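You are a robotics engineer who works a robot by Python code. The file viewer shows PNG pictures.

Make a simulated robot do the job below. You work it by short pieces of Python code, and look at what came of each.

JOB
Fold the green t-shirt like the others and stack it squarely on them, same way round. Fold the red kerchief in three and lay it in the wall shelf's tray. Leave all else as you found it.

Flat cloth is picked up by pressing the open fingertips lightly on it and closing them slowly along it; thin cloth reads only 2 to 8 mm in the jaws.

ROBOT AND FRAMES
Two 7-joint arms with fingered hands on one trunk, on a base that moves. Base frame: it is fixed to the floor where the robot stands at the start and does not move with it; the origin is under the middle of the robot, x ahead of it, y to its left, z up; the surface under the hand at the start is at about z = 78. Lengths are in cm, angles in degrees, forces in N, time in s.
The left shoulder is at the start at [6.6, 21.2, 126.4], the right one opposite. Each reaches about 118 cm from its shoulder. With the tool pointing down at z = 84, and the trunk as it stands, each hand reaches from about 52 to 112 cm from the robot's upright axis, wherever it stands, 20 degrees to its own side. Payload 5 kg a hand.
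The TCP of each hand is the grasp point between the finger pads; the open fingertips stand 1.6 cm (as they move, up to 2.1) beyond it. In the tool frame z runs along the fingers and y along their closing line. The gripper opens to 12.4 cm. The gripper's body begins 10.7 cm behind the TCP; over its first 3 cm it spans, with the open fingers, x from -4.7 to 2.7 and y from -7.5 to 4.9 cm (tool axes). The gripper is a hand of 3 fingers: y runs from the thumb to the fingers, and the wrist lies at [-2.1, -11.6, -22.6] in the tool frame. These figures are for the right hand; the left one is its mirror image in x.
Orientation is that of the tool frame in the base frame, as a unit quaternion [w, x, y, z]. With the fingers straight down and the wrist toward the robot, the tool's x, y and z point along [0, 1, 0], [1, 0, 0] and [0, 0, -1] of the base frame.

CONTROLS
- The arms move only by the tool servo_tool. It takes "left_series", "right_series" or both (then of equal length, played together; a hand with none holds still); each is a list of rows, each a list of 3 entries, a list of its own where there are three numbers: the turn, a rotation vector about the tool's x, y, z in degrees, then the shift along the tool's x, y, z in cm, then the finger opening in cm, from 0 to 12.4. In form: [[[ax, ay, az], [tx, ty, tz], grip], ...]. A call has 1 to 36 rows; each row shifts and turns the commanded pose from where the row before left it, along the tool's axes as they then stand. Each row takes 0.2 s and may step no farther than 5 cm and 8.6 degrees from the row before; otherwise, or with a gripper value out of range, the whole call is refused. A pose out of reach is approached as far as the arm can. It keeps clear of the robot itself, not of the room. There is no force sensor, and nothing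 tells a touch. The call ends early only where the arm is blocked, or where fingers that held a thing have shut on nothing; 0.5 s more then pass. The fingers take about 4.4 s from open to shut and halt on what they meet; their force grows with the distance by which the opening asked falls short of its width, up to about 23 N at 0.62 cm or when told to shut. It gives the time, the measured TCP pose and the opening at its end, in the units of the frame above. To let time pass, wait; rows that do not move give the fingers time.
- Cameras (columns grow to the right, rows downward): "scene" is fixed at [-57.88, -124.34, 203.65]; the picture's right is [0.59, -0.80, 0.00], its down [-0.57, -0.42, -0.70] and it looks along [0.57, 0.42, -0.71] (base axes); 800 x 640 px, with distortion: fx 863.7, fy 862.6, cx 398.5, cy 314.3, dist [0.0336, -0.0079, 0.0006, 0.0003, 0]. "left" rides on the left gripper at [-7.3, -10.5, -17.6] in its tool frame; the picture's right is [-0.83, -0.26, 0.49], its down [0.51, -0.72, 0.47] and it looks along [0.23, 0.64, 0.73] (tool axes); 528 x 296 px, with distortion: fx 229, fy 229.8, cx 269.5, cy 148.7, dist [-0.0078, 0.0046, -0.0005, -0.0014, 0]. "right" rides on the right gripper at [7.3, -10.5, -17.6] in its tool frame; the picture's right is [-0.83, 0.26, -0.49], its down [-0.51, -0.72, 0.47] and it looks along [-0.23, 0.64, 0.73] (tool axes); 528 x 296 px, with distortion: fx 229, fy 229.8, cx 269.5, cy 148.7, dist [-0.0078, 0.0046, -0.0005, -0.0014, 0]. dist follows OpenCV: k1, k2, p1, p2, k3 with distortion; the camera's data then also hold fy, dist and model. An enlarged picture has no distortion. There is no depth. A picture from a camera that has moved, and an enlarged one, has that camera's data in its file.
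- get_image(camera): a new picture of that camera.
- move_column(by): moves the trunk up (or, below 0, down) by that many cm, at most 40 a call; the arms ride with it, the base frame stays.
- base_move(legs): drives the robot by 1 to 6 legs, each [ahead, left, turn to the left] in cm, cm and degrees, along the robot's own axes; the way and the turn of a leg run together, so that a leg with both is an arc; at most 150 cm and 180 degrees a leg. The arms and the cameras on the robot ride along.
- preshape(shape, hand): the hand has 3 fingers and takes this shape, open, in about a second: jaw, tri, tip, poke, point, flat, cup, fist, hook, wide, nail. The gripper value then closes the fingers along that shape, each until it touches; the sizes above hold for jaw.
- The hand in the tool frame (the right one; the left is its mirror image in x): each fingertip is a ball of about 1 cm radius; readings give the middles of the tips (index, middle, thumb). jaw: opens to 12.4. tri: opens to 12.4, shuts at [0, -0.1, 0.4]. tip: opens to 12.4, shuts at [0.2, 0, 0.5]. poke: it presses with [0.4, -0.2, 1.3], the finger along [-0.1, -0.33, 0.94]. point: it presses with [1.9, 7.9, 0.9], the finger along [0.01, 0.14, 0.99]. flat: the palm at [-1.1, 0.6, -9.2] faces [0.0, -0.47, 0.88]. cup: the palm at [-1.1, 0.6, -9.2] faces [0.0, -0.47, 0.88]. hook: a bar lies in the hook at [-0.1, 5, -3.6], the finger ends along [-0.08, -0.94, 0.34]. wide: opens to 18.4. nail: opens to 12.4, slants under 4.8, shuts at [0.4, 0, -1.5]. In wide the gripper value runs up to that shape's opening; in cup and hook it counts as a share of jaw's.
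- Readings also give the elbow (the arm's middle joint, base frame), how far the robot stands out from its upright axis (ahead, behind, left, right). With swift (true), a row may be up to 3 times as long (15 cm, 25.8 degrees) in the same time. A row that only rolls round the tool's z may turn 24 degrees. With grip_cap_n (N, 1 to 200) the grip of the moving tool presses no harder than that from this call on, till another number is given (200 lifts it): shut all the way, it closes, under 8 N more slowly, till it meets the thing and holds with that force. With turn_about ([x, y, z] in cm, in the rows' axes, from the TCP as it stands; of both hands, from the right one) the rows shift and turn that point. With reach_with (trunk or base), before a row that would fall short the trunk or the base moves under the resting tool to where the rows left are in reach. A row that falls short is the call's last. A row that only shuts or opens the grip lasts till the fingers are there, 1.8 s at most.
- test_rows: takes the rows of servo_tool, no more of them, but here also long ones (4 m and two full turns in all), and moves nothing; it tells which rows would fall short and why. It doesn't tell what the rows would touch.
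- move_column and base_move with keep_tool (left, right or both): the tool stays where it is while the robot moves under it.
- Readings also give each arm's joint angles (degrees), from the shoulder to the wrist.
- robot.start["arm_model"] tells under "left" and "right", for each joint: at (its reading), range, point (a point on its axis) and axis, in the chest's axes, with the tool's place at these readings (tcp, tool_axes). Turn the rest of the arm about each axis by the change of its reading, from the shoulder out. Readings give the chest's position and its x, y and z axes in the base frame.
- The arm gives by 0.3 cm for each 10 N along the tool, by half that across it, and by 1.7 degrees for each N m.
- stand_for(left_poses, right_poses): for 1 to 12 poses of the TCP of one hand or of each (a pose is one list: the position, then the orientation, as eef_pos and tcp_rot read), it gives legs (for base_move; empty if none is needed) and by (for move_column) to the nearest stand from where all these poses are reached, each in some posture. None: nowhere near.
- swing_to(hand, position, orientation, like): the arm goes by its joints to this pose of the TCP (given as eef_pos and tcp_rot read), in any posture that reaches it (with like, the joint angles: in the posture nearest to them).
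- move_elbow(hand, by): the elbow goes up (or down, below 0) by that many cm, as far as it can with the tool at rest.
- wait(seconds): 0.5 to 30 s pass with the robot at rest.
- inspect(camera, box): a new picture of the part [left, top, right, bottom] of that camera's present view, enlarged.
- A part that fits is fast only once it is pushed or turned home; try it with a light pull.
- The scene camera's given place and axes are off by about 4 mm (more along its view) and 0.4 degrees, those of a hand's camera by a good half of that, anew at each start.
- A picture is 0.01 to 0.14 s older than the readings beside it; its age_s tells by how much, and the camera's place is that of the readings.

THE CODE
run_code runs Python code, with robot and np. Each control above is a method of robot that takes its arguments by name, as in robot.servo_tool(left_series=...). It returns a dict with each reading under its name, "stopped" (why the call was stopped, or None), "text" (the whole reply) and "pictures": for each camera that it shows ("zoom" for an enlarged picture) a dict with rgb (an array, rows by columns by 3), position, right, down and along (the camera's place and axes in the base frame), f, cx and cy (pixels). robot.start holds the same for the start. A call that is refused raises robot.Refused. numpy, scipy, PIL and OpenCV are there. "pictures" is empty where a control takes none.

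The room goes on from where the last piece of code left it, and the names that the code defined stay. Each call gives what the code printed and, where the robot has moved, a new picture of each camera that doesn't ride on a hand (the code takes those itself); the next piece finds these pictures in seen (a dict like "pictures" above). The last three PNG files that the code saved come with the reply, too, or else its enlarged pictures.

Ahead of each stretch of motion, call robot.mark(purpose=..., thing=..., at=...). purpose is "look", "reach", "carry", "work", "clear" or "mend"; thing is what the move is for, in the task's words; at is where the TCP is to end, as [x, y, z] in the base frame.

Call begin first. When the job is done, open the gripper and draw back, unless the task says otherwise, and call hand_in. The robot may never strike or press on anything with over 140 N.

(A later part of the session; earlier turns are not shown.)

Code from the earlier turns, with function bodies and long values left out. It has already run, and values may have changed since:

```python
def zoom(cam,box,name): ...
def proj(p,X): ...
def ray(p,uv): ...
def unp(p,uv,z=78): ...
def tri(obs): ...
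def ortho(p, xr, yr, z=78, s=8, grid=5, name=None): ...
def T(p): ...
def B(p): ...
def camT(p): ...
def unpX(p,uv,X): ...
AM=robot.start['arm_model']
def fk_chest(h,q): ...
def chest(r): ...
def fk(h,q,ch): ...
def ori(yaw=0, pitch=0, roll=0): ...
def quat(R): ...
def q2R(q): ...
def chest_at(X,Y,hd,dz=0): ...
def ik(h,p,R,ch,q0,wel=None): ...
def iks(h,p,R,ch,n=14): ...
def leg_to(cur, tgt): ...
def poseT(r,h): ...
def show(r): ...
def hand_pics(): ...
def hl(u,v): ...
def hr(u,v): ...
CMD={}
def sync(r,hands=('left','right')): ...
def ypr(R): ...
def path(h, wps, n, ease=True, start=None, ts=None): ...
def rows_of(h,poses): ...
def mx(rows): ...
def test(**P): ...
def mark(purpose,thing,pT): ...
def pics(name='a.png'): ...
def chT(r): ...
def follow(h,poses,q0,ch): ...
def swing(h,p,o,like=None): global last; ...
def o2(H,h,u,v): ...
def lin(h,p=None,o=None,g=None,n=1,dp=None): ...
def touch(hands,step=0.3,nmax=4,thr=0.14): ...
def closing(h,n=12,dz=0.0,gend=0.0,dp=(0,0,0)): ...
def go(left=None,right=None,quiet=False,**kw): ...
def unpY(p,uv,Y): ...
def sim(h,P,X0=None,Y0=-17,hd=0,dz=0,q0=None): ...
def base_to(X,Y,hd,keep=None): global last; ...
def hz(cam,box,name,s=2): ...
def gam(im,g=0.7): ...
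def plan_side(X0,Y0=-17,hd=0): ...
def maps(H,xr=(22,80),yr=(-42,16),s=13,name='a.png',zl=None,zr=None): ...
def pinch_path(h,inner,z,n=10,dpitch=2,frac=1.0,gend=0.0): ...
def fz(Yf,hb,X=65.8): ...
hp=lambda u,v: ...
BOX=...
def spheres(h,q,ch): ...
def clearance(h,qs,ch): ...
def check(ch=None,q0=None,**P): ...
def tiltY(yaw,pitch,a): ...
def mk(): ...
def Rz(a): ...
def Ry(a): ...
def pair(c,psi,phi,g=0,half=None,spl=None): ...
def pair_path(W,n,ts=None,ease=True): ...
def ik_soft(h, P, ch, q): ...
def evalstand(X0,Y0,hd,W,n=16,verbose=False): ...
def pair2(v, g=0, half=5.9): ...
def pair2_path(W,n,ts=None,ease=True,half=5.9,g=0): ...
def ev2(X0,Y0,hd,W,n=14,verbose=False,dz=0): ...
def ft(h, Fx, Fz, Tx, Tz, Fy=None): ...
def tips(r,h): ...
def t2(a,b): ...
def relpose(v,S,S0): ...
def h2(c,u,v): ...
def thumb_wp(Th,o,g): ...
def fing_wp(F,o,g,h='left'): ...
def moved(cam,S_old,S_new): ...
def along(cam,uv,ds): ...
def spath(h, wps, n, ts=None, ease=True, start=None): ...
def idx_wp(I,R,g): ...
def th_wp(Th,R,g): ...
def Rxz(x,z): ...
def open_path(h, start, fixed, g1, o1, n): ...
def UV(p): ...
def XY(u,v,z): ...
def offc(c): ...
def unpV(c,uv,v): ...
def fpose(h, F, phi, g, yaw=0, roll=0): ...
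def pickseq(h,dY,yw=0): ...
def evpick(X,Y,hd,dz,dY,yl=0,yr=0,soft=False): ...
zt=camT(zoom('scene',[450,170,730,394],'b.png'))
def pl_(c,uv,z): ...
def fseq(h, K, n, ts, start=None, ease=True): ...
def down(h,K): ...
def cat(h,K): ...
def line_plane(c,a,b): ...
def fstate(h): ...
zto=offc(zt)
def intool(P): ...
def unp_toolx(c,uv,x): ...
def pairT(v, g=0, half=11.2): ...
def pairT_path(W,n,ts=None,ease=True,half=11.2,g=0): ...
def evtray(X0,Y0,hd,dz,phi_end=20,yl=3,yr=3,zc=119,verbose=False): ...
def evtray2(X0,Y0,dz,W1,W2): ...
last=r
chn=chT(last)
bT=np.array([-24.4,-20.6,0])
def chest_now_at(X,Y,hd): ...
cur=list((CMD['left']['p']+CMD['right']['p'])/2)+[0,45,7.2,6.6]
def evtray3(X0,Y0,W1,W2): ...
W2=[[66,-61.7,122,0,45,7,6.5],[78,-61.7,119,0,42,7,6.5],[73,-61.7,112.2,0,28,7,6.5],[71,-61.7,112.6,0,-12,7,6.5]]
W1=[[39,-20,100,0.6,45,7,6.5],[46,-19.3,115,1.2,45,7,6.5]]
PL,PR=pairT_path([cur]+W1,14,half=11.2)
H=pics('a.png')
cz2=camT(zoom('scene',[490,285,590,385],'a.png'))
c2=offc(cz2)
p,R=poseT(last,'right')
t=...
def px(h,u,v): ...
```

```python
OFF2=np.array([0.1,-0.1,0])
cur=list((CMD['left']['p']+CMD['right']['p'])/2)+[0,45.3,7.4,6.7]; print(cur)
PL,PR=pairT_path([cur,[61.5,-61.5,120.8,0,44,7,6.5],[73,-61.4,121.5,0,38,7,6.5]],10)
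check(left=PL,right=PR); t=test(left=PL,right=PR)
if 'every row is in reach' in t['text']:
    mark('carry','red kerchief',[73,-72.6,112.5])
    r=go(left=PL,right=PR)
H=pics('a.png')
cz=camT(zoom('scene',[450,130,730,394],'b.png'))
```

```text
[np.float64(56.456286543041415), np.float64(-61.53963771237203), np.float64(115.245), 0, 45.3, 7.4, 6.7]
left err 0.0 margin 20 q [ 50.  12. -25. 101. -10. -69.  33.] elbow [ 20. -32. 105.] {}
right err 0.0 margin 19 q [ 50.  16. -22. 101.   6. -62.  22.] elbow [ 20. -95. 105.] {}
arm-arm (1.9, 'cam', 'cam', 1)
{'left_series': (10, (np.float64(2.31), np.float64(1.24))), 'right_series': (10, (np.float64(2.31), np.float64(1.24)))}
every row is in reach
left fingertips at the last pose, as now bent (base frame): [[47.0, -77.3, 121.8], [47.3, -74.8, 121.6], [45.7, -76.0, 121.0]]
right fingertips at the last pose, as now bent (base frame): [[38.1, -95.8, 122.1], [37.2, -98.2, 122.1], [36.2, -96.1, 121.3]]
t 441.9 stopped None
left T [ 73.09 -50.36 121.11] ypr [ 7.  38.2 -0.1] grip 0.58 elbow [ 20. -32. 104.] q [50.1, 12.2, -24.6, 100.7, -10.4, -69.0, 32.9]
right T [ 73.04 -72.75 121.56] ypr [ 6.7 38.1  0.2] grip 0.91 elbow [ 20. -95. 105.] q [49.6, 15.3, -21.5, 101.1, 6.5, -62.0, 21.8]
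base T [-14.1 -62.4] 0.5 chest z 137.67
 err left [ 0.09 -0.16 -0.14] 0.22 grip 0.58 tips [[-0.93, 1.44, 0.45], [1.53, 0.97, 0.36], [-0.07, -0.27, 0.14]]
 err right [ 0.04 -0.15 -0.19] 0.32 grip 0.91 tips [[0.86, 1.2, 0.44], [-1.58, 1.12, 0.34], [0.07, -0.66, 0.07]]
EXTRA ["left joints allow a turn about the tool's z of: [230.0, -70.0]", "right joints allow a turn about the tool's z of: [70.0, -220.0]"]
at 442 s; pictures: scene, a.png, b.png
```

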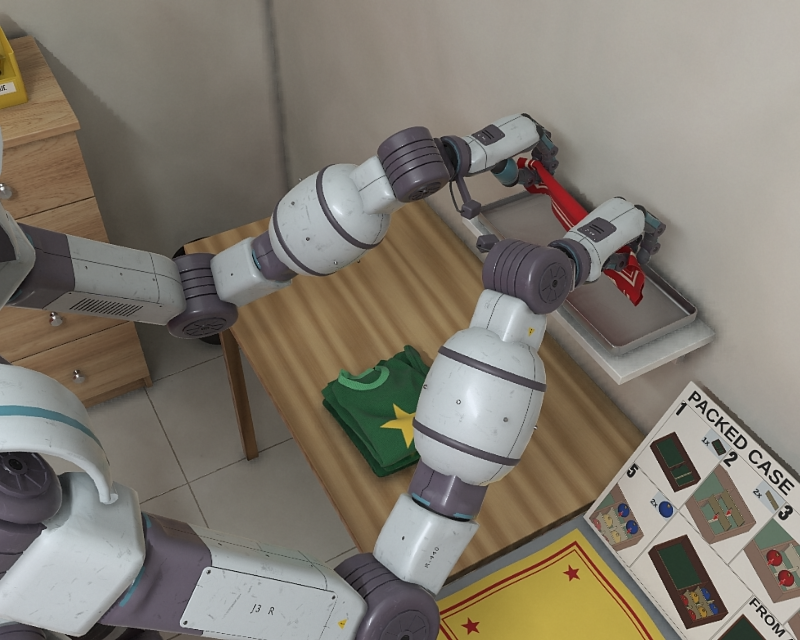

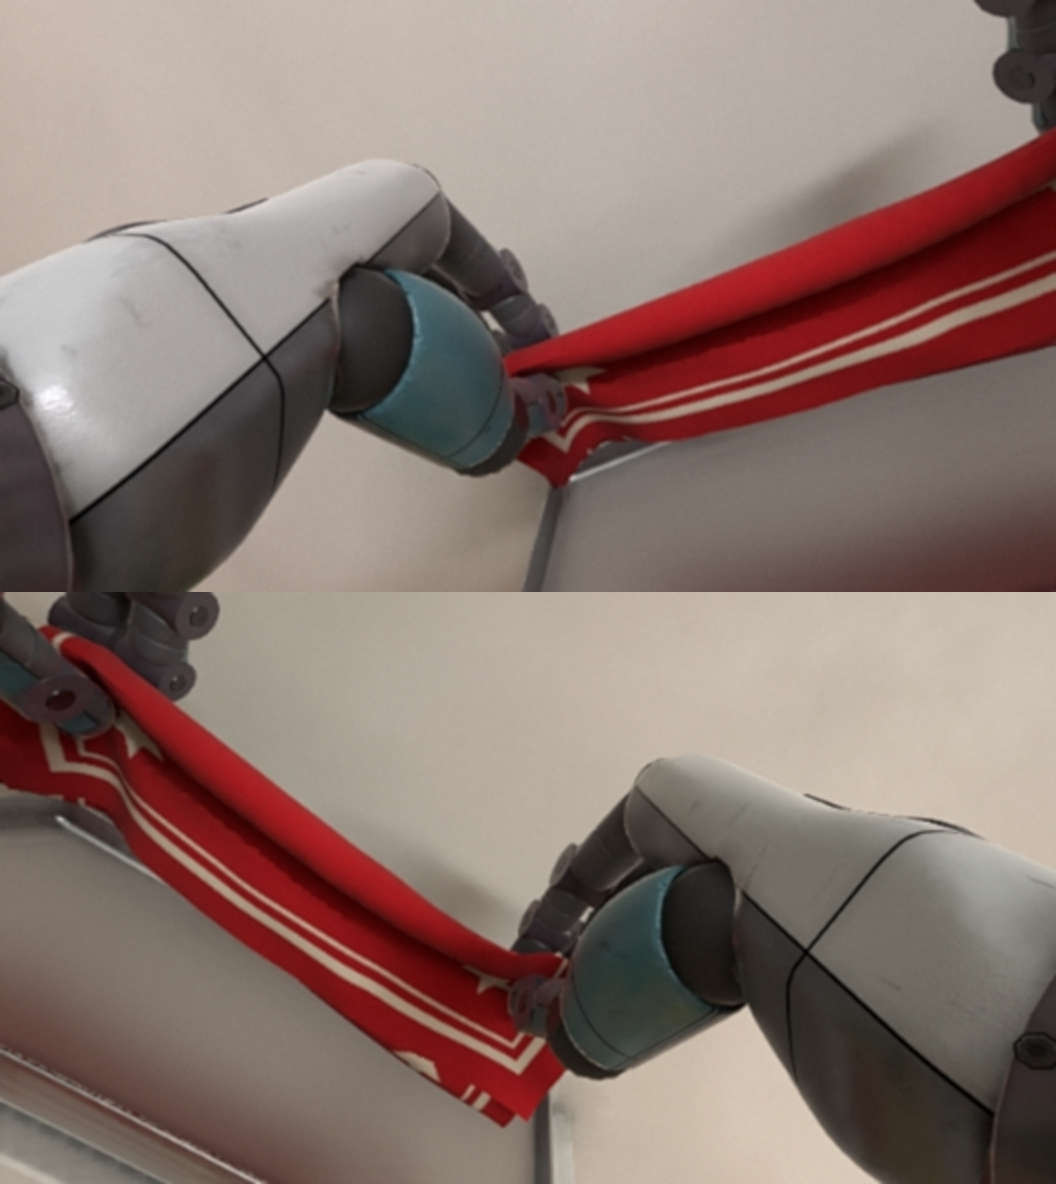

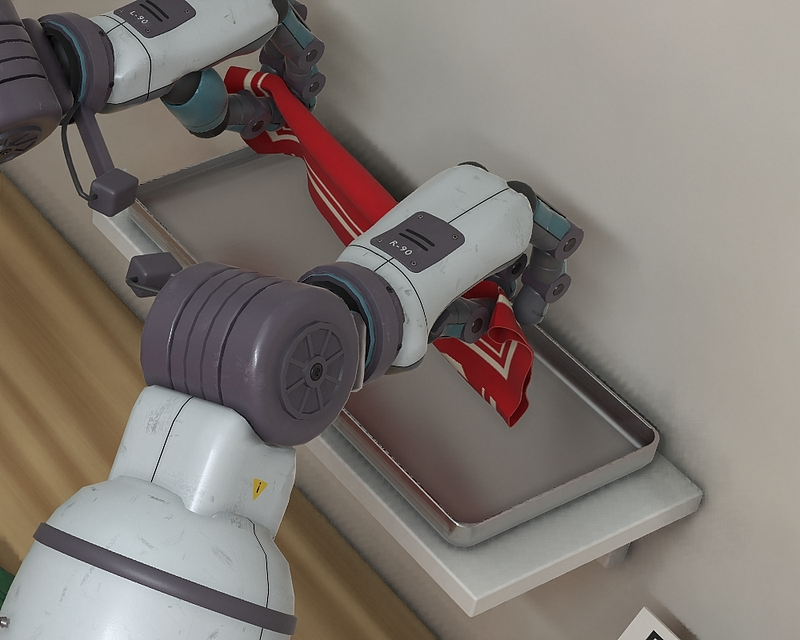

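```python
cz2=camT(zoom('scene',[585,205,710,305],'a.png'))
z1=hz('right',[0,196,178,296],'b.png')
z2=hz('right',[200,226,325,296],'c.png')
def offc2(c,o=None):
    d=dict(c); d['position']=np.array(c['position'])+(OFF2 if o is None else o); return d
c2=offc2(cz2); p,R=poseT(last,'right')
for nm,t in [('IP',(-1.1,-2.1,-2.9)),('DIP',(-2.7,2.6,-1.2)),('PIP',(-2.8,4.5,-4.2))]: print(nm,proj(c2,p+R@np.array(t)).round())
```

```text
IP [245. 385.]
DIP [465. 286.]
PIP [493. 170.]
at 442 s; pictures: a.png, b.png, c.png
```

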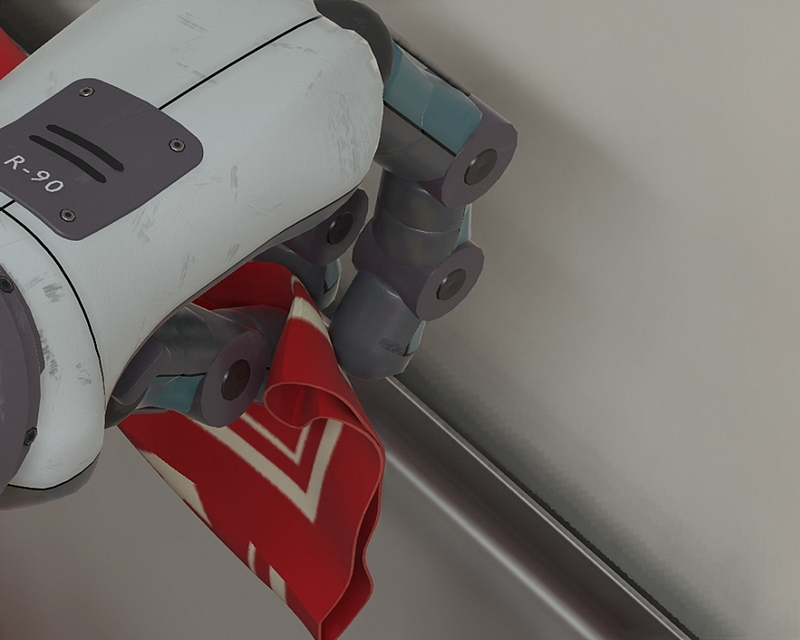

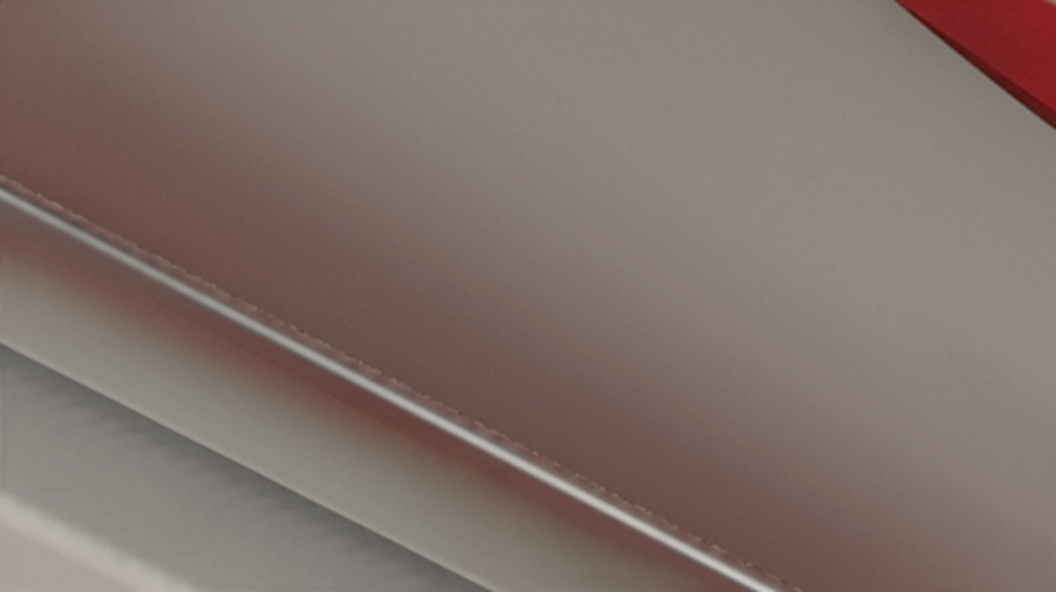

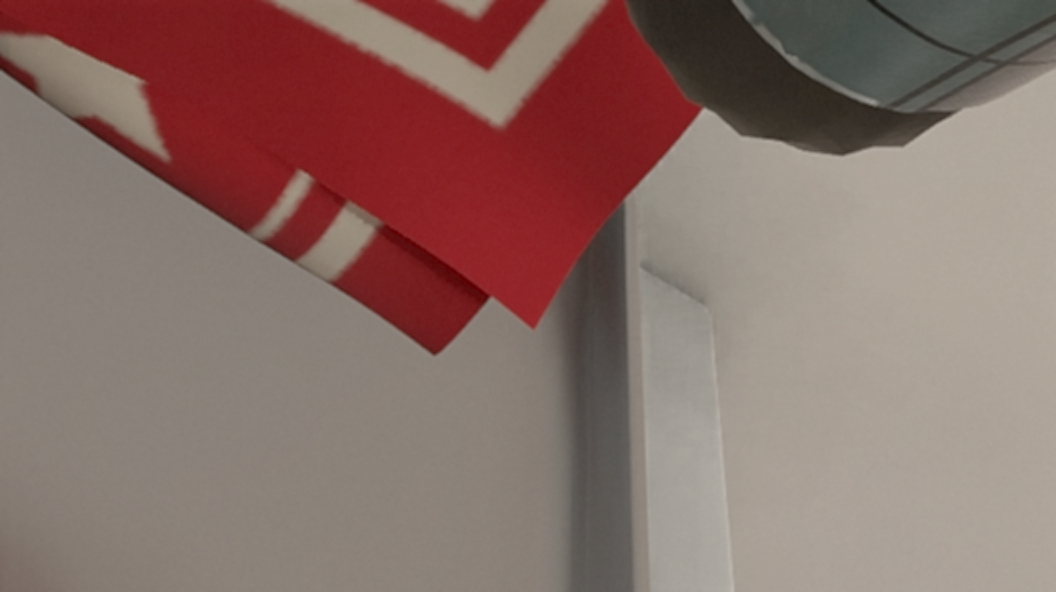

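```python
OFF2=np.array([0.3,-0.25,0]); zt3=offc2(zt); c2=offc2(cz2); c1=offc2(cz)
print('shelf FR',tri([h2(z2,708,303),(zt3,(757,465))]))
def lp(c,a,b): return line_plane(c,a,b)
def hp(c,a,b): return line_plane(c,h2(c,*a)[1],h2(c,*b)[1])
def meet(P1,P2,ax,val):
    A=np.array([P1[0],P2[0],np.eye(3)[ax]]); return np.linalg.solve(A,[P1[1],P2[1],val]).round(2)
for Y in (-52,-60):
    print('near rim',meet(hp(z1,(0,178),(800,590)),lp(zt3,(95,127),(440,478)),1,Y),'foot',meet(hp(z1,(0,342),(495,590)),lp(zt3,(90,148),(440,505)),1,Y),'shelf edge',meet(hp(z1,(0,495),(195,590)),lp(zt3,(38,128),(490,594)),1,Y))
print('right rim',meet(hp(z2,(626,210),(635,590)),lp(zt3,(680,417),(500,498)),0,79))
print('shelf right edge',meet(hp(z2,(710,310),(734,590)),lp(zt3,(757,465),(490,594)),0,79))
print('left rim',meet(line_plane(H['left'],px('left',550,490)[1],px('left',525,590)[1]),lp(zt3,(110,94),(270,37)),0,79))
print('stripe corner',tri([h2(z2,503,128),(c2,(313,522))]),'fold corner',tri([h2(z2,437,355),(c1,(511,427))]))
print('low mid',tri([px('left',640,442),px('right',128,845)]))
print([UV(t) for t in []],tips(last,'left').round(1),tips(last,'right').round(1))
```

```text
shelf FR (array([ 83.5 , -82.9 , 109.68]), array([0.05, 0.05]))
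near rim [ 62.29 -52.   118.14] foot [151.43 -52.    -6.29] shelf edge [ 72.63 -52.    99.66]
near rim [ 62.6  -60.   117.64] foot [126.83 -60.    27.56] shelf edge [ 71.61 -60.   101.09]
right rim [ 79.   -79.64 111.85]
shelf right edge [ 79.   -82.95 109.66]
left rim [ 79.   -65.94 134.44]
stripe corner (array([ 73.24, -74.4 , 116.92]), array([0.02, 0.02])) fold corner (array([ 73.49, -75.49, 113.69]), array([0.02, 0.02]))
low mid (array([ 74.72, -52.79, 115.94]), array([0.27, 0.27]))
[] [[ 74.6 -51.1 121.6]
 [ 73.9 -48.7 121.4]
 [ 73.  -50.4 120.8]] [[ 74.1 -71.8 122. ]
 [ 74.3 -74.2 122. ]
 [ 72.6 -72.7 121.1]]
at 442 s; pictures: none, as the robot has not moved
```

```python
BOX['tray']=((66.9,-79.8,109.7),(82.9,-42.5,111.9)); BOX['wall']=((83.5,-200,0),(100,100,250))
cur=list((CMD['left']['p']+CMD['right']['p'])/2)+[0,38,7,6.5]
W=[cur,[77.3,-61.3,120.3,0,45,7,6.5],[78.8,-61.25,117.6,0,46,7,6.5],[78.2,-61.2,115.4,-0.5,44,7,6.5],[76.2,-61.2,113.6,-1,38,7.5,7],[73.9,-61.2,112.6,-1.5,26,7.5,7]]
PL,PR=pairT_path(W,18)
check(left=PL,right=PR); t=test(left=PL,right=PR)
if 'every row is in reach' in t['text']:
    mark('carry','red kerchief',PR[-1]['p'])
    r=go(left=PL,right=PR)
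H=pics('a.png')
cz=camT(zoom('scene',[490,170,730,374],'b.png'))
```

```text
left err 0.0 margin 34 q [ 50.  12. -25.  93.  -3. -72.  31.] elbow [ 20. -32. 104.] {'shelf': (3.6, 'hand', 13), 'tray': (1.7, 'hand', 13), 'wall': (3.9, 'hand', 7)}
right err 0.0 margin 36 q [ 49.  14. -23.  95.   8. -67.  21.] elbow [ 20. -93. 104.] {'shelf': (4.1, 'hand', 12), 'tray': (2.2, 'hand', 12), 'wall': (3.8, 'hand', 7)}
arm-arm (1.9, 'cam', 'cam', 0)
{'left_series': (18, (np.float64(1.38), np.float64(2.95))), 'right_series': (18, (np.float64(1.45), np.float64(2.95)))}
every row is in reach
left fingertips at the last pose, as now bent (base frame): [[48.2, -77.7, 112.5], [48.5, -75.2, 112.5], [46.8, -76.3, 112.1]]
right fingertips at the last pose, as now bent (base frame): [[38.7, -95.9, 113.0], [37.8, -98.2, 113.0], [36.8, -96.2, 112.5]]
t 447.1 stopped None
left T [ 74.31 -50.14 112.34] ypr [ 6. 26.  0.] grip 0.58 elbow [ 21. -31. 105.] q [50.8, 13.3, -26.4, 93.0, -2.4, -71.6, 32.7]
right T [ 73.63 -72.47 112.74] ypr [ 5.6 25.9 -0.1] grip 0.91 elbow [ 20. -93. 104.] q [49.4, 14.0, -23.0, 94.5, 8.4, -67.1, 20.9]
base T [-14.1 -62.4] 0.5 chest z 137.67
 err left [ 0.12 -0.14 -0.01] 0.05 grip 0.58 tips [[-0.93, 1.44, 0.45], [1.53, 0.97, 0.36], [-0.07, -0.27, 0.14]]
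 err right [ 0.02 -0.08 -0.11] 0.14 grip 0.91 tips [[0.86, 1.2, 0.44], [-1.58, 1.12, 0.34], [0.07, -0.66, 0.07]]
EXTRA ["left joints allow a turn about the tool's z of: [210.0, -70.0]", "right joints allow a turn about the tool's z of: [70.0, -200.0]"]
at 449 s; pictures: scene, a.png, b.png
```

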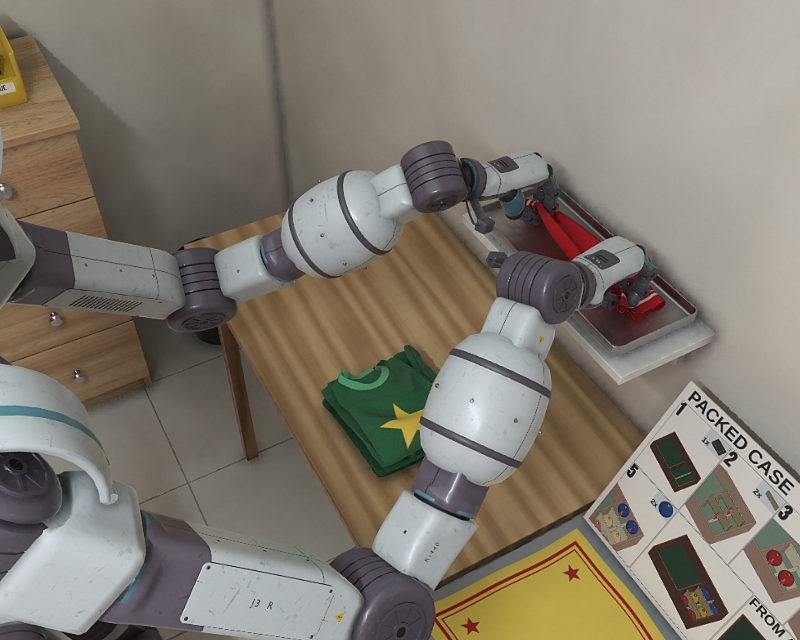

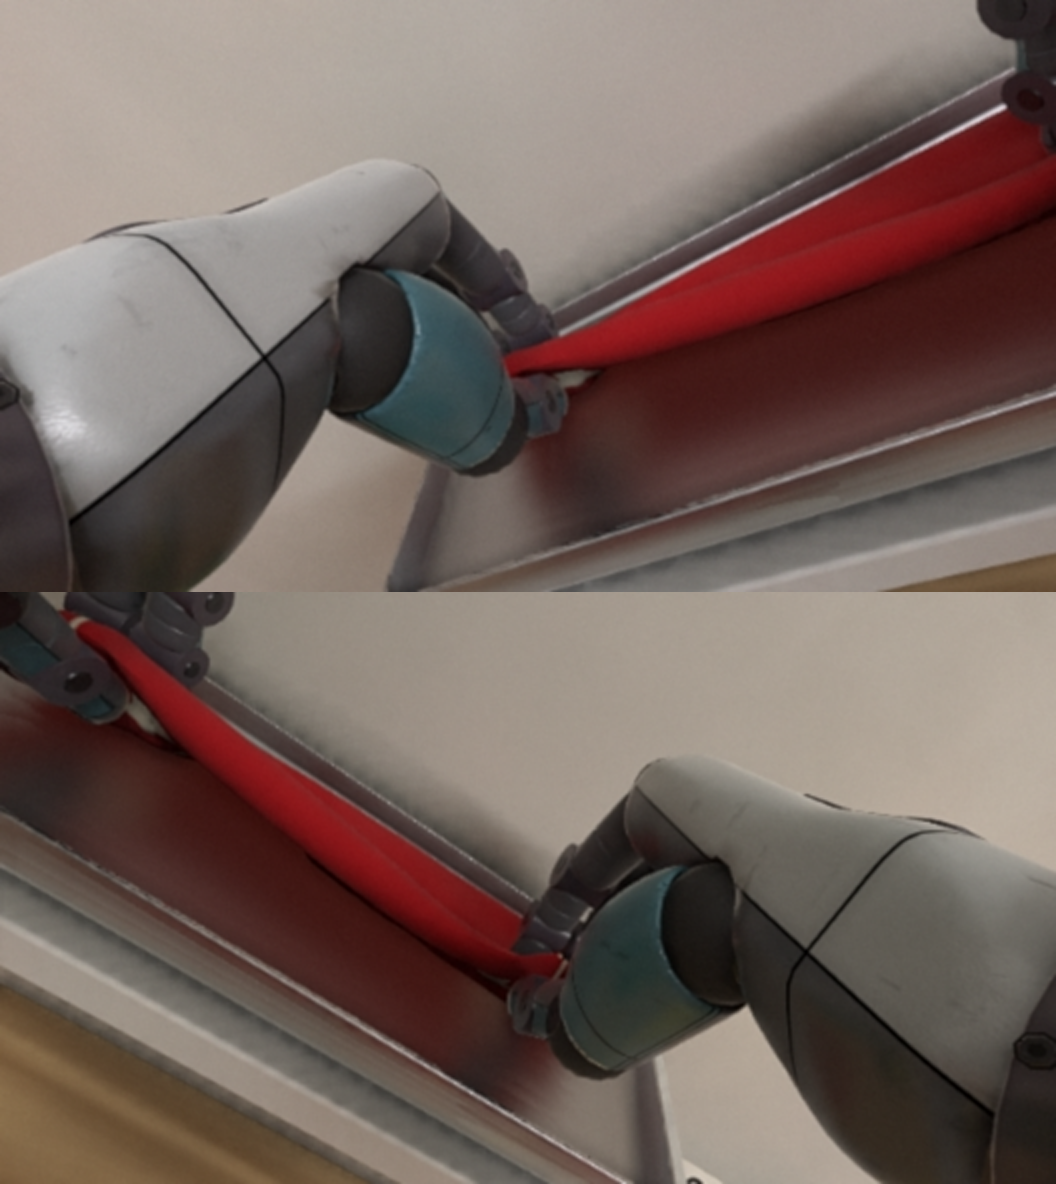

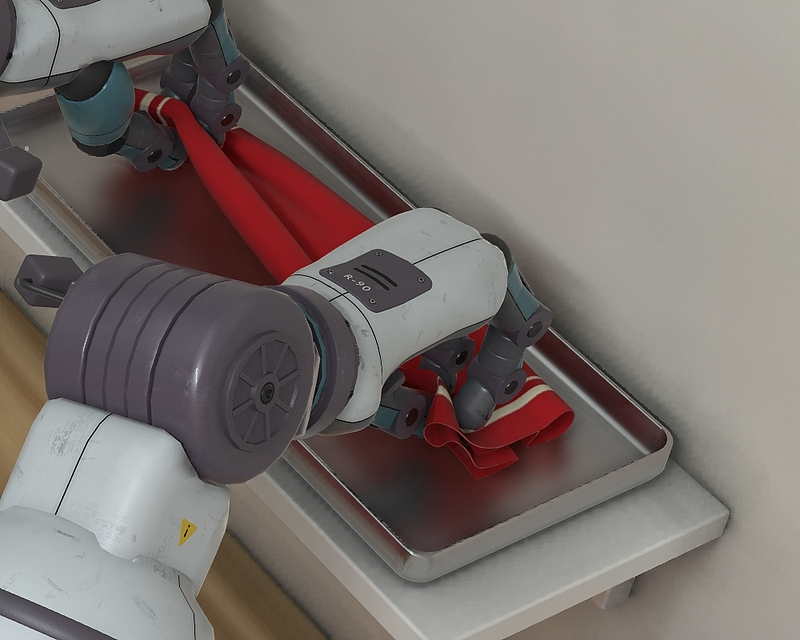

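```python
cz2=camT(zoom('scene',[605,275,675,331],'a.png'))
cz3=camT(zoom('scene',[515,180,605,252],'b.png'))
c2=offc2(cz2); c3=offc2(cz3)
maps(H,xr=(62,88),yr=(-84,-38),s=13,name='c.png',zl=110.3,zr=110.5)
print(CMD['left']['p'],CMD['right']['p'],ypr(CMD['left']['R']),ypr(CMD['right']['R']))
```

```text
[ 74.19318182 -50.00383796 112.35      ] [ 73.60681818 -72.39616204 112.85      ] [ 6. 26.  0.] [ 5.5 26.   0. ]
at 454 s; pictures: a.png, b.png, c.png
```

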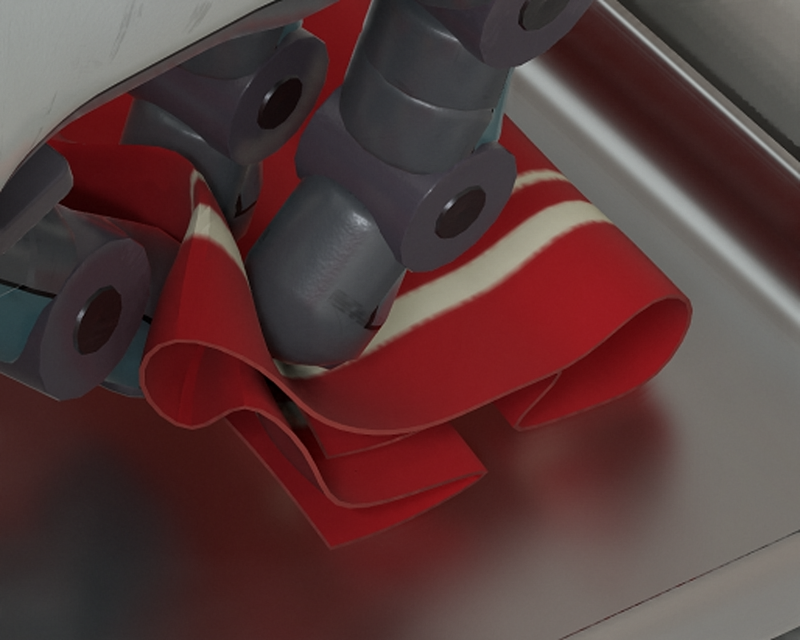

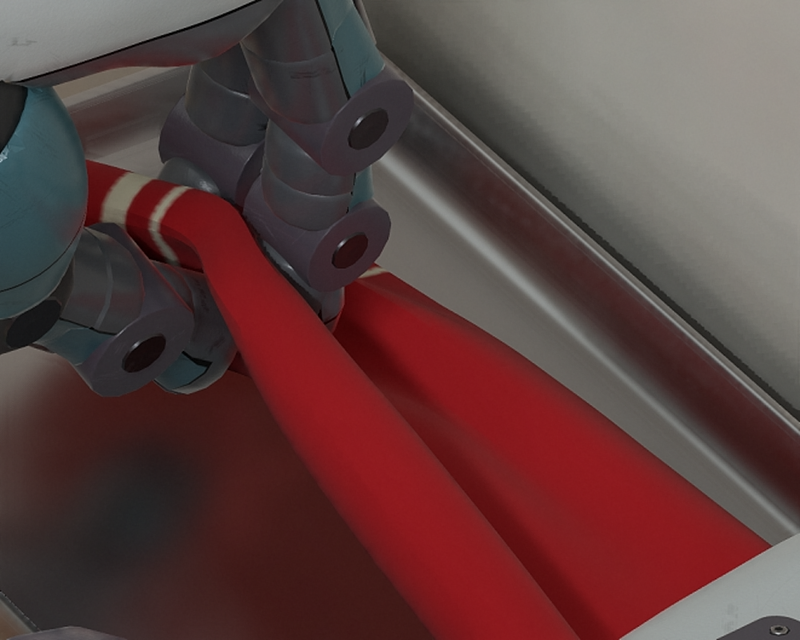

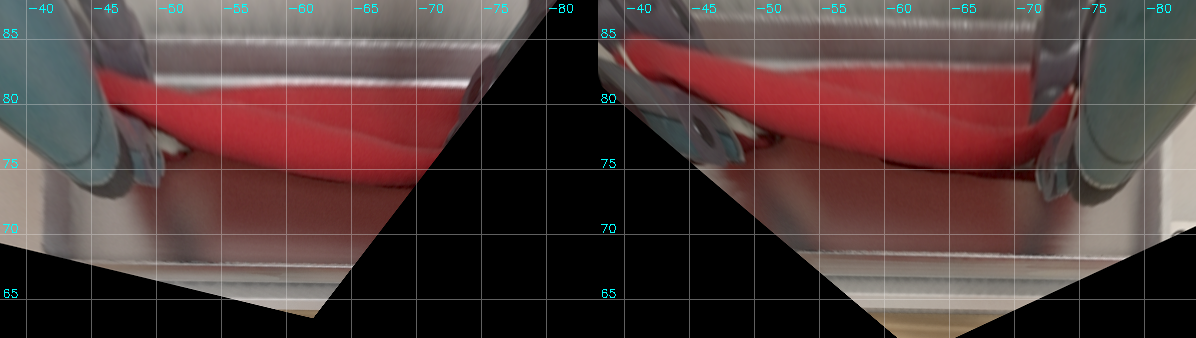

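```python
def plx(P,Y,z): n,d=P; return round(float((d-n[1]*Y-n[2]*z)/n[0]),2)
def hl(h,a,b): return line_plane(H[h],px(h,*a)[1],px(h,*b)[1])
Ln={'L far':hl('left',(565,305),(1005,72)),'L near':hl('left',(440,583),(1050,391)),'R far':hl('right',(215,682),(525,898)),'R near':hl('right',(5,811),(620,1176)),
    'L shelf':hl('left',(740,560),(1050,476)),'R shelf':hl('right',(5,922),(440,1175)),
    'S far':line_plane(zt3,(310,44),(690,380)),'S near':line_plane(zt3,(95,127),(440,478))}
for k,P in Ln.items(): print(k,[(z,plx(P,-61,z)) for z in ((109.3,109.7,110.1) if 'shelf' in k else (111.4,111.9,112.4))])
print(H['left']['position'],H['right']['position'])
for nm,uv in [('tucked corner',(333,547)),('tuck fold',(485,472)),('loop',(688,310)),('pleat',(520,430))]: print(nm,unp(c2,uv,110.2 if nm!='loop' else 111).round(1))
print('left far',unp(c3,(385,272),111).round(1),unp(c3,(500,340),111).round(1),unp(c3,(760,540),111).round(1))
```

```text
L far [(111.4, 82.62), (111.9, 81.6), (112.4, 80.59)]
L near [(111.4, 66.88), (111.9, 66.51), (112.4, 66.14)]
R far [(111.4, 84.22), (111.9, 83.11), (112.4, 81.99)]
R near [(111.4, 67.77), (111.9, 67.3), (112.4, 66.83)]
L shelf [(109.3, 66.25), (109.7, 66.02), (110.1, 65.79)]
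R shelf [(109.3, 66.13), (109.7, 65.86), (110.1, 65.58)]
S far [(111.4, 83.27), (111.9, 82.81), (112.4, 82.36)]
S near [(111.4, 67.18), (111.9, 66.82), (112.4, 66.45)]
[ 58.00727106 -59.21547183 123.51      ] [ 55.84231342 -66.7652704  123.93      ]
tucked corner [ 73.8 -75.7 110.2]
tuck fold [ 76.5 -75.7 110.2]
loop [ 80.2 -75.2 111. ]
pleat [ 77.4 -75.3 110.2]
left far [ 79.5 -49.2 111. ] [ 80.1 -51.9 111. ] [ 80.8 -59.  111. ]
at 454 s; pictures: none, as the robot has not moved
```

```python
cur=[73.9,-61.2,112.6,-1.5,26,7.5,7]
W=[cur,[75.6,-61.2,116.0,-1,28,7.3,6.8],[78.0,-61.2,118.9,-0.3,28,7,6.5],[78.8,-61.2,119.1,0,28,7,6.5]]
PL,PR=pairT_path(W,10)
check(left=PL,right=PR); t=test(left=PL,right=PR)
if 'every row is in reach' in t['text']:
    mark('mend','red kerchief',PR[-1]['p'])
    r=go(left=PL,right=PR)
H=pics('a.png')
cz2=camT(zoom('scene',[605,225,715,325],'b.png'))
```

```text
left err 0.0 margin 34 q [ 58.  11. -26.  87.  -2. -71.  32.] elbow [ 25. -33. 109.] {'shelf': (4.4, 'hand', 0), 'tray': (2.5, 'hand', 0), 'wall': (1.7, 'hand', 9)}
right err 0.0 margin 35 q [ 58.  12. -23.  87.  11. -66.  18.] elbow [ 25. -92. 109.] {'shelf': (4.9, 'hand', 0), 'tray': (3.0, 'hand', 0), 'wall': (1.6, 'hand', 9)}
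arm-arm (1.9, 'cam', 'cam', 6)
{'left_series': (10, (np.float64(1.15), np.float64(0.57))), 'right_series': (10, (np.float64(1.19), np.float64(0.57)))}
every row is in reach
left fingertips at the last pose, as now bent (base frame): [[52.4, -79.6, 119.1], [52.7, -77.0, 119.0], [51.0, -78.2, 118.6]]
right fingertips at the last pose, as now bent (base frame): [[43.5, -98.0, 119.5], [42.6, -100.4, 119.5], [41.5, -98.3, 119.0]]
t 461.2 stopped None
left T [ 78.96 -50.04 118.84] ypr [ 7.1 28.  -0.1] grip 0.58 elbow [ 25. -31. 111.] q [59.7, 13.8, -29.6, 86.2, -0.3, -71.0, 34.9]
right T [ 78.84 -72.55 119.25] ypr [ 6.5 27.9 -0.2] grip 0.91 elbow [ 25. -93. 110.] q [57.8, 12.9, -23.1, 86.5, 11.6, -65.3, 18.4]
base T [-14.1 -62.4] 0.5 chest z 137.69
 err left [ 0.16 -0.04 -0.01] 0.13 grip 0.58 tips [[-0.93, 1.44, 0.45], [1.53, 0.97, 0.36], [-0.07, -0.27, 0.14]]
 err right [ 0.04 -0.15 -0.1 ] 0.19 grip 0.91 tips [[0.86, 1.2, 0.44], [-1.58, 1.12, 0.34], [0.07, -0.66, 0.07]]
EXTRA ["left joints allow a turn about the tool's z of: [160.0, -80.0]", "right joints allow a turn about the tool's z of: [70.0, -150.0]"]
at 463 s; pictures: scene, a.png, b.png
```

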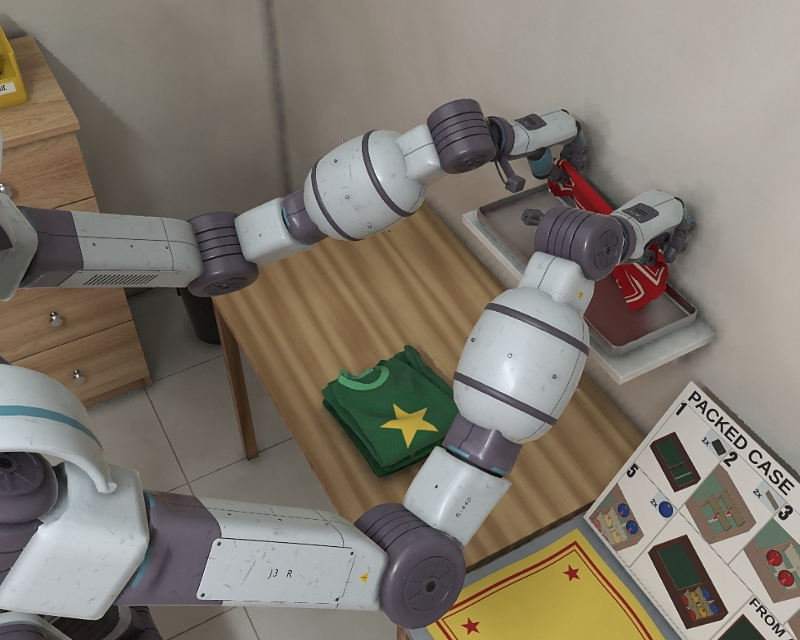

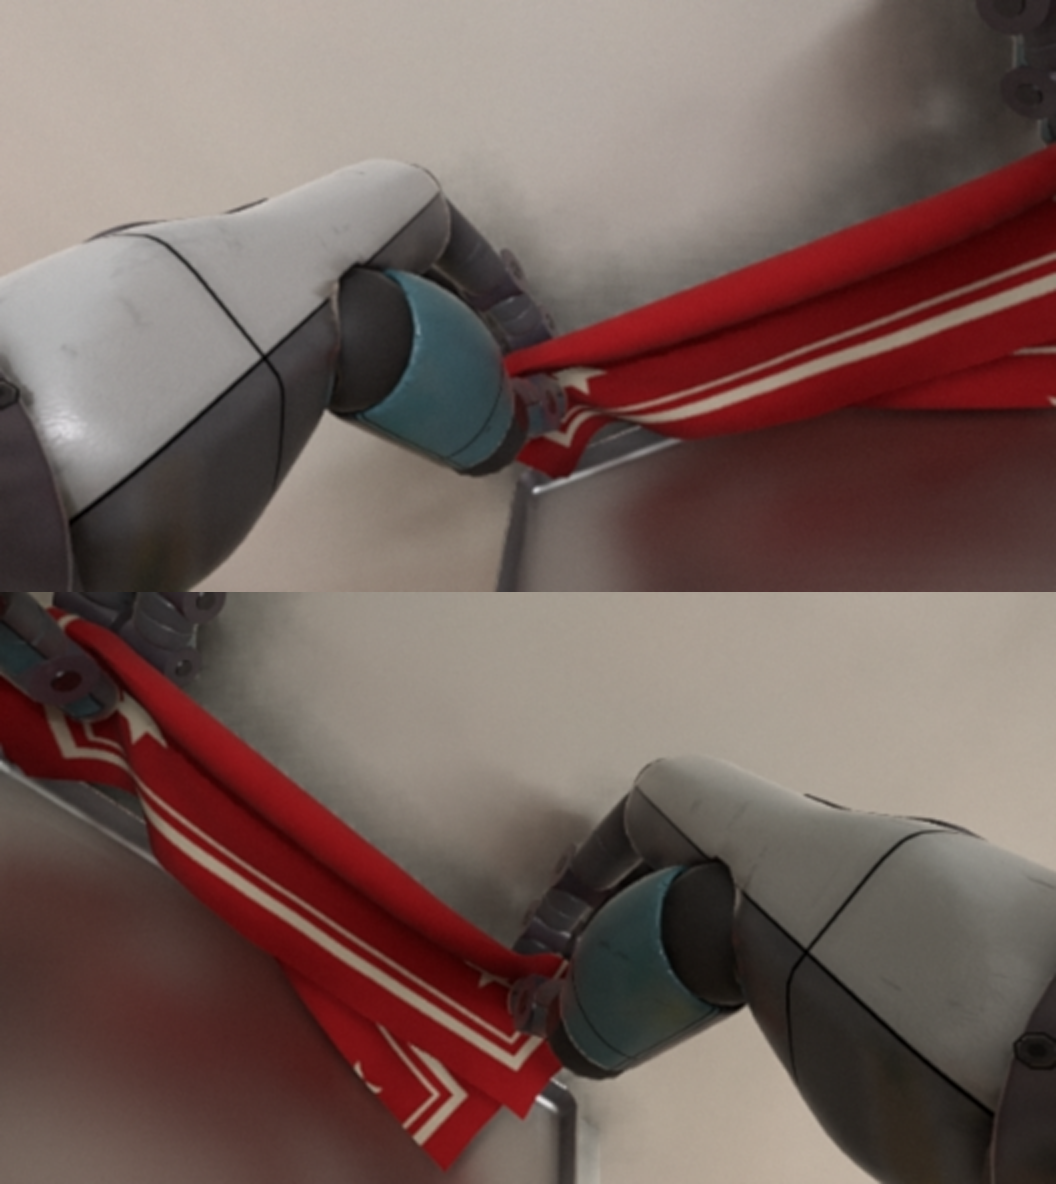

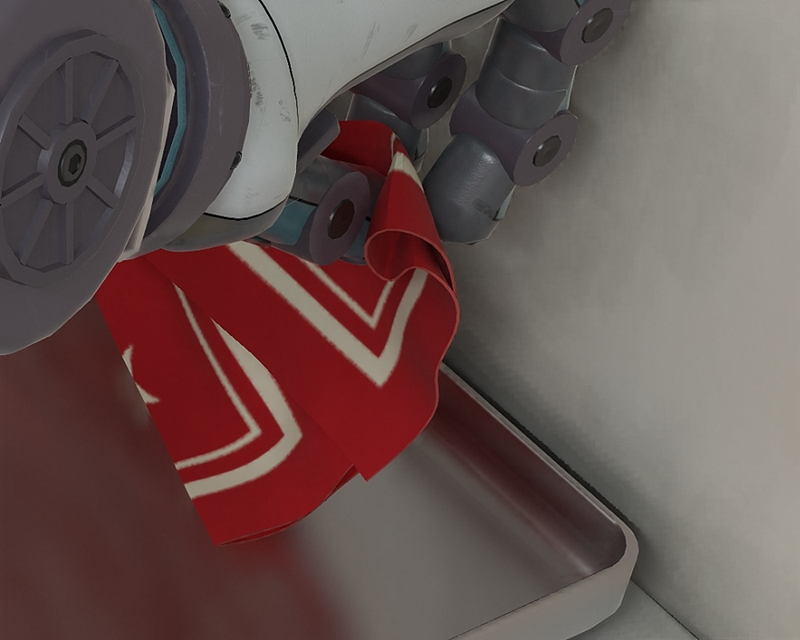

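```python
cur=[78.8,-61.2,119.1,0,28,7,6.5]
W=[cur,[76.0,-61.2,124.5,0,28,7,6.5],[70.5,-61.2,129.3,0,28,7,6.5]]
PL,PR=pairT_path(W,10)
check(left=PL,right=PR); t=test(left=PL,right=PR)
if 'every row is in reach' in t['text']:
    mark('mend','red kerchief',PR[-1]['p'])
    r=go(left=PL,right=PR)
H=pics('a.png')
cz=camT(zoom('scene',[480,110,730,370],'b.png'))
```

```text
left err 0.0 margin 28 q [ 62.  16. -28. 101.   3. -87.  33.] elbow [ 26. -30. 112.] {'wall': (1.9, 'hand', 0)}
right err 0.0 margin 33 q [ 60.  14. -22. 101.  14. -82.  20.] elbow [ 26. -94. 111.] {'wall': (1.8, 'hand', 0)}
arm-arm (1.9, 'cam', 'cam', 0)
{'left_series': (10, (np.float64(1.69), np.float64(0.0))), 'right_series': (10, (np.float64(1.69), np.float64(0.0)))}
every row is in reach
left fingertips at the last pose, as now bent (base frame): [[44.8, -76.1, 129.3], [45.1, -73.6, 129.2], [43.5, -74.8, 128.8]]
right fingertips at the last pose, as now bent (base frame): [[35.9, -94.6, 129.7], [35.0, -97.0, 129.8], [33.9, -94.9, 129.2]]
t 466.1 stopped None
left T [ 70.54 -50.12 129.11] ypr [ 7.1 28.1  0. ] grip 0.58 elbow [ 26. -30. 112.] q [61.9, 15.4, -27.5, 101.3, 2.7, -87.2, 32.7]
right T [ 70.56 -72.49 129.51] ypr [ 6.6 27.8  0.2] grip 0.91 elbow [ 26. -94. 111.] q [60.1, 14.2, -21.1, 101.2, 13.7, -81.7, 19.8]
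base T [-14.1 -62.4] 0.5 chest z 137.68
 err left [ 0.04 -0.12  0.06] 0.13 grip 0.58 tips [[-0.93, 1.44, 0.45], [1.53, 0.97, 0.36], [-0.07, -0.27, 0.14]]
 err right [ 0.06 -0.09 -0.04] 0.29 grip 0.91 tips [[0.86, 1.2, 0.44], [-1.58, 1.12, 0.34], [0.07, -0.66, 0.07]]
EXTRA ["left joints allow a turn about the tool's z of: [220.0, -70.0]", "right joints allow a turn about the tool's z of: [70.0, -210.0]"]
at 468 s; pictures: scene, a.png, b.png
```

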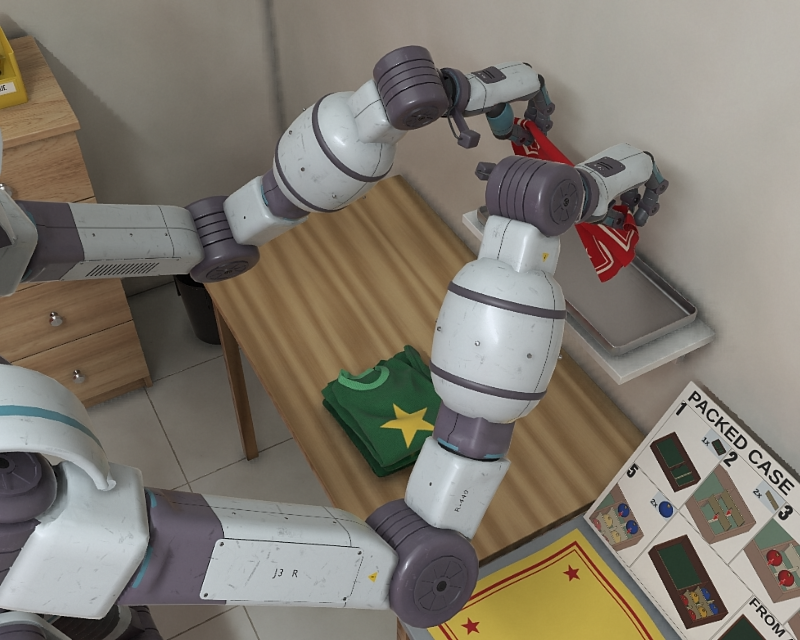

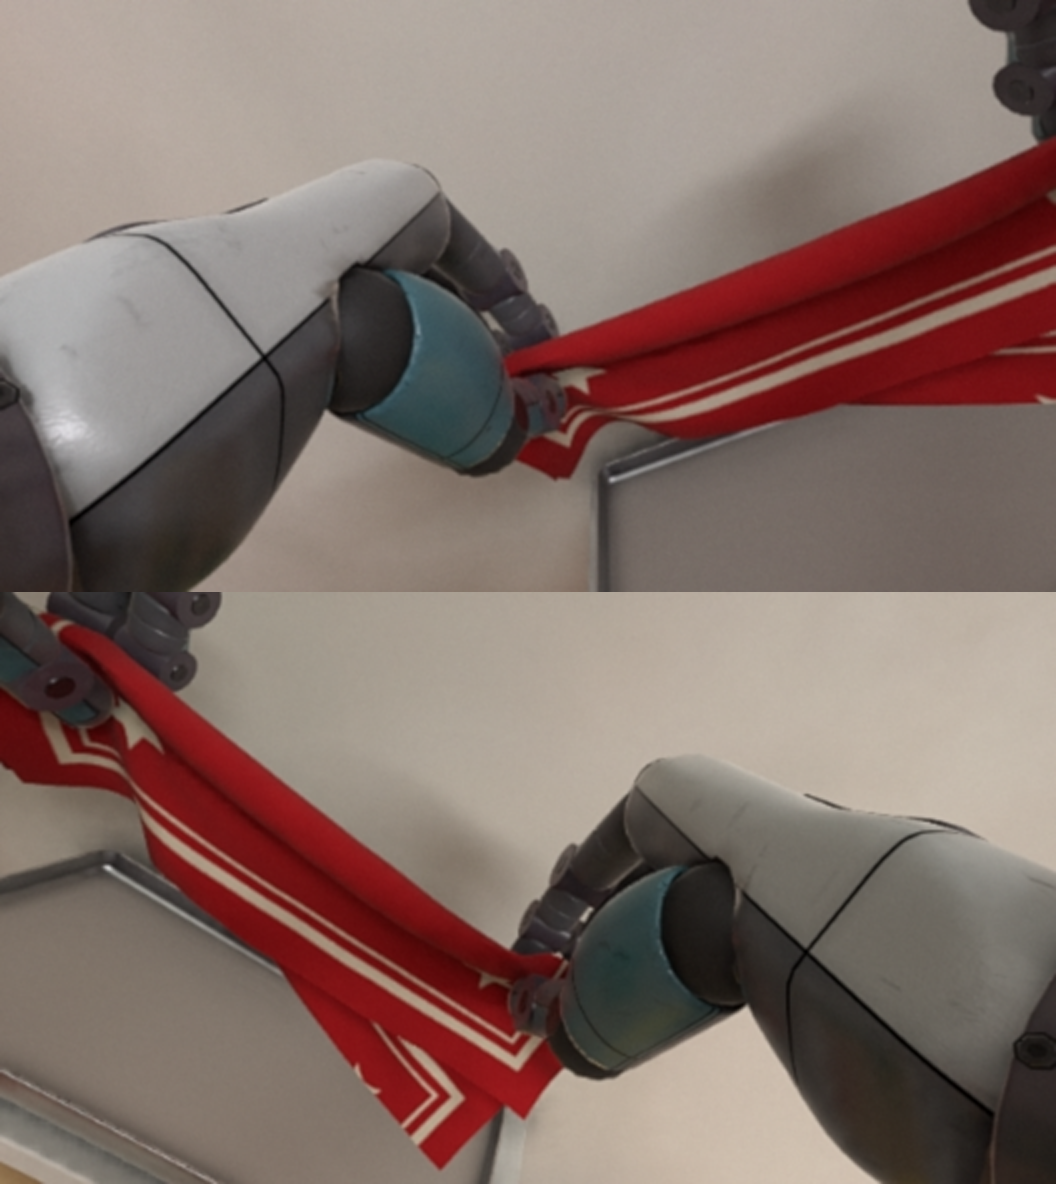

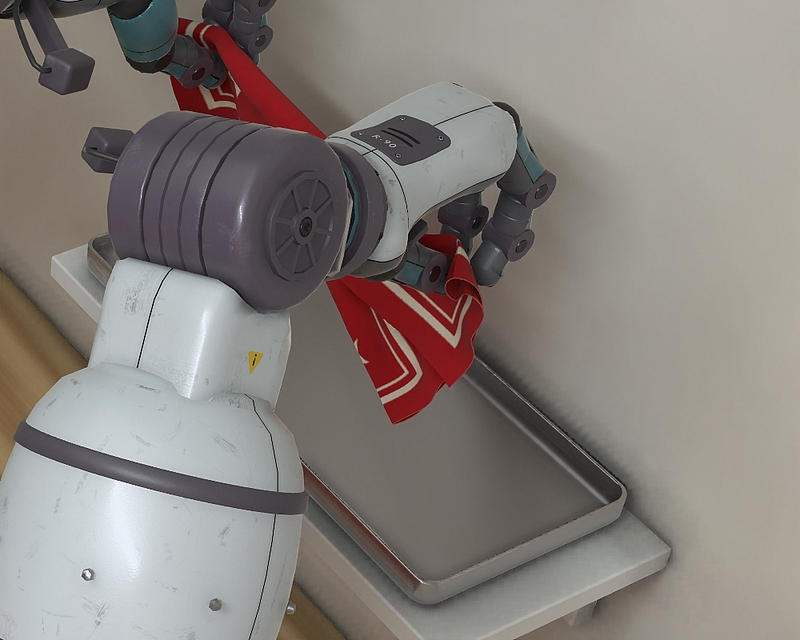

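```python
cz2=camT(zoom('scene',[570,200,680,288],'a.png'))
z2=hz('right',[130,160,300,296],'b.png')
z3=hz('right',[0,0,150,130],'c.png')
c2=offc2(cz2)
```

```text
at 471 s; pictures: a.png, b.png, c.png
```

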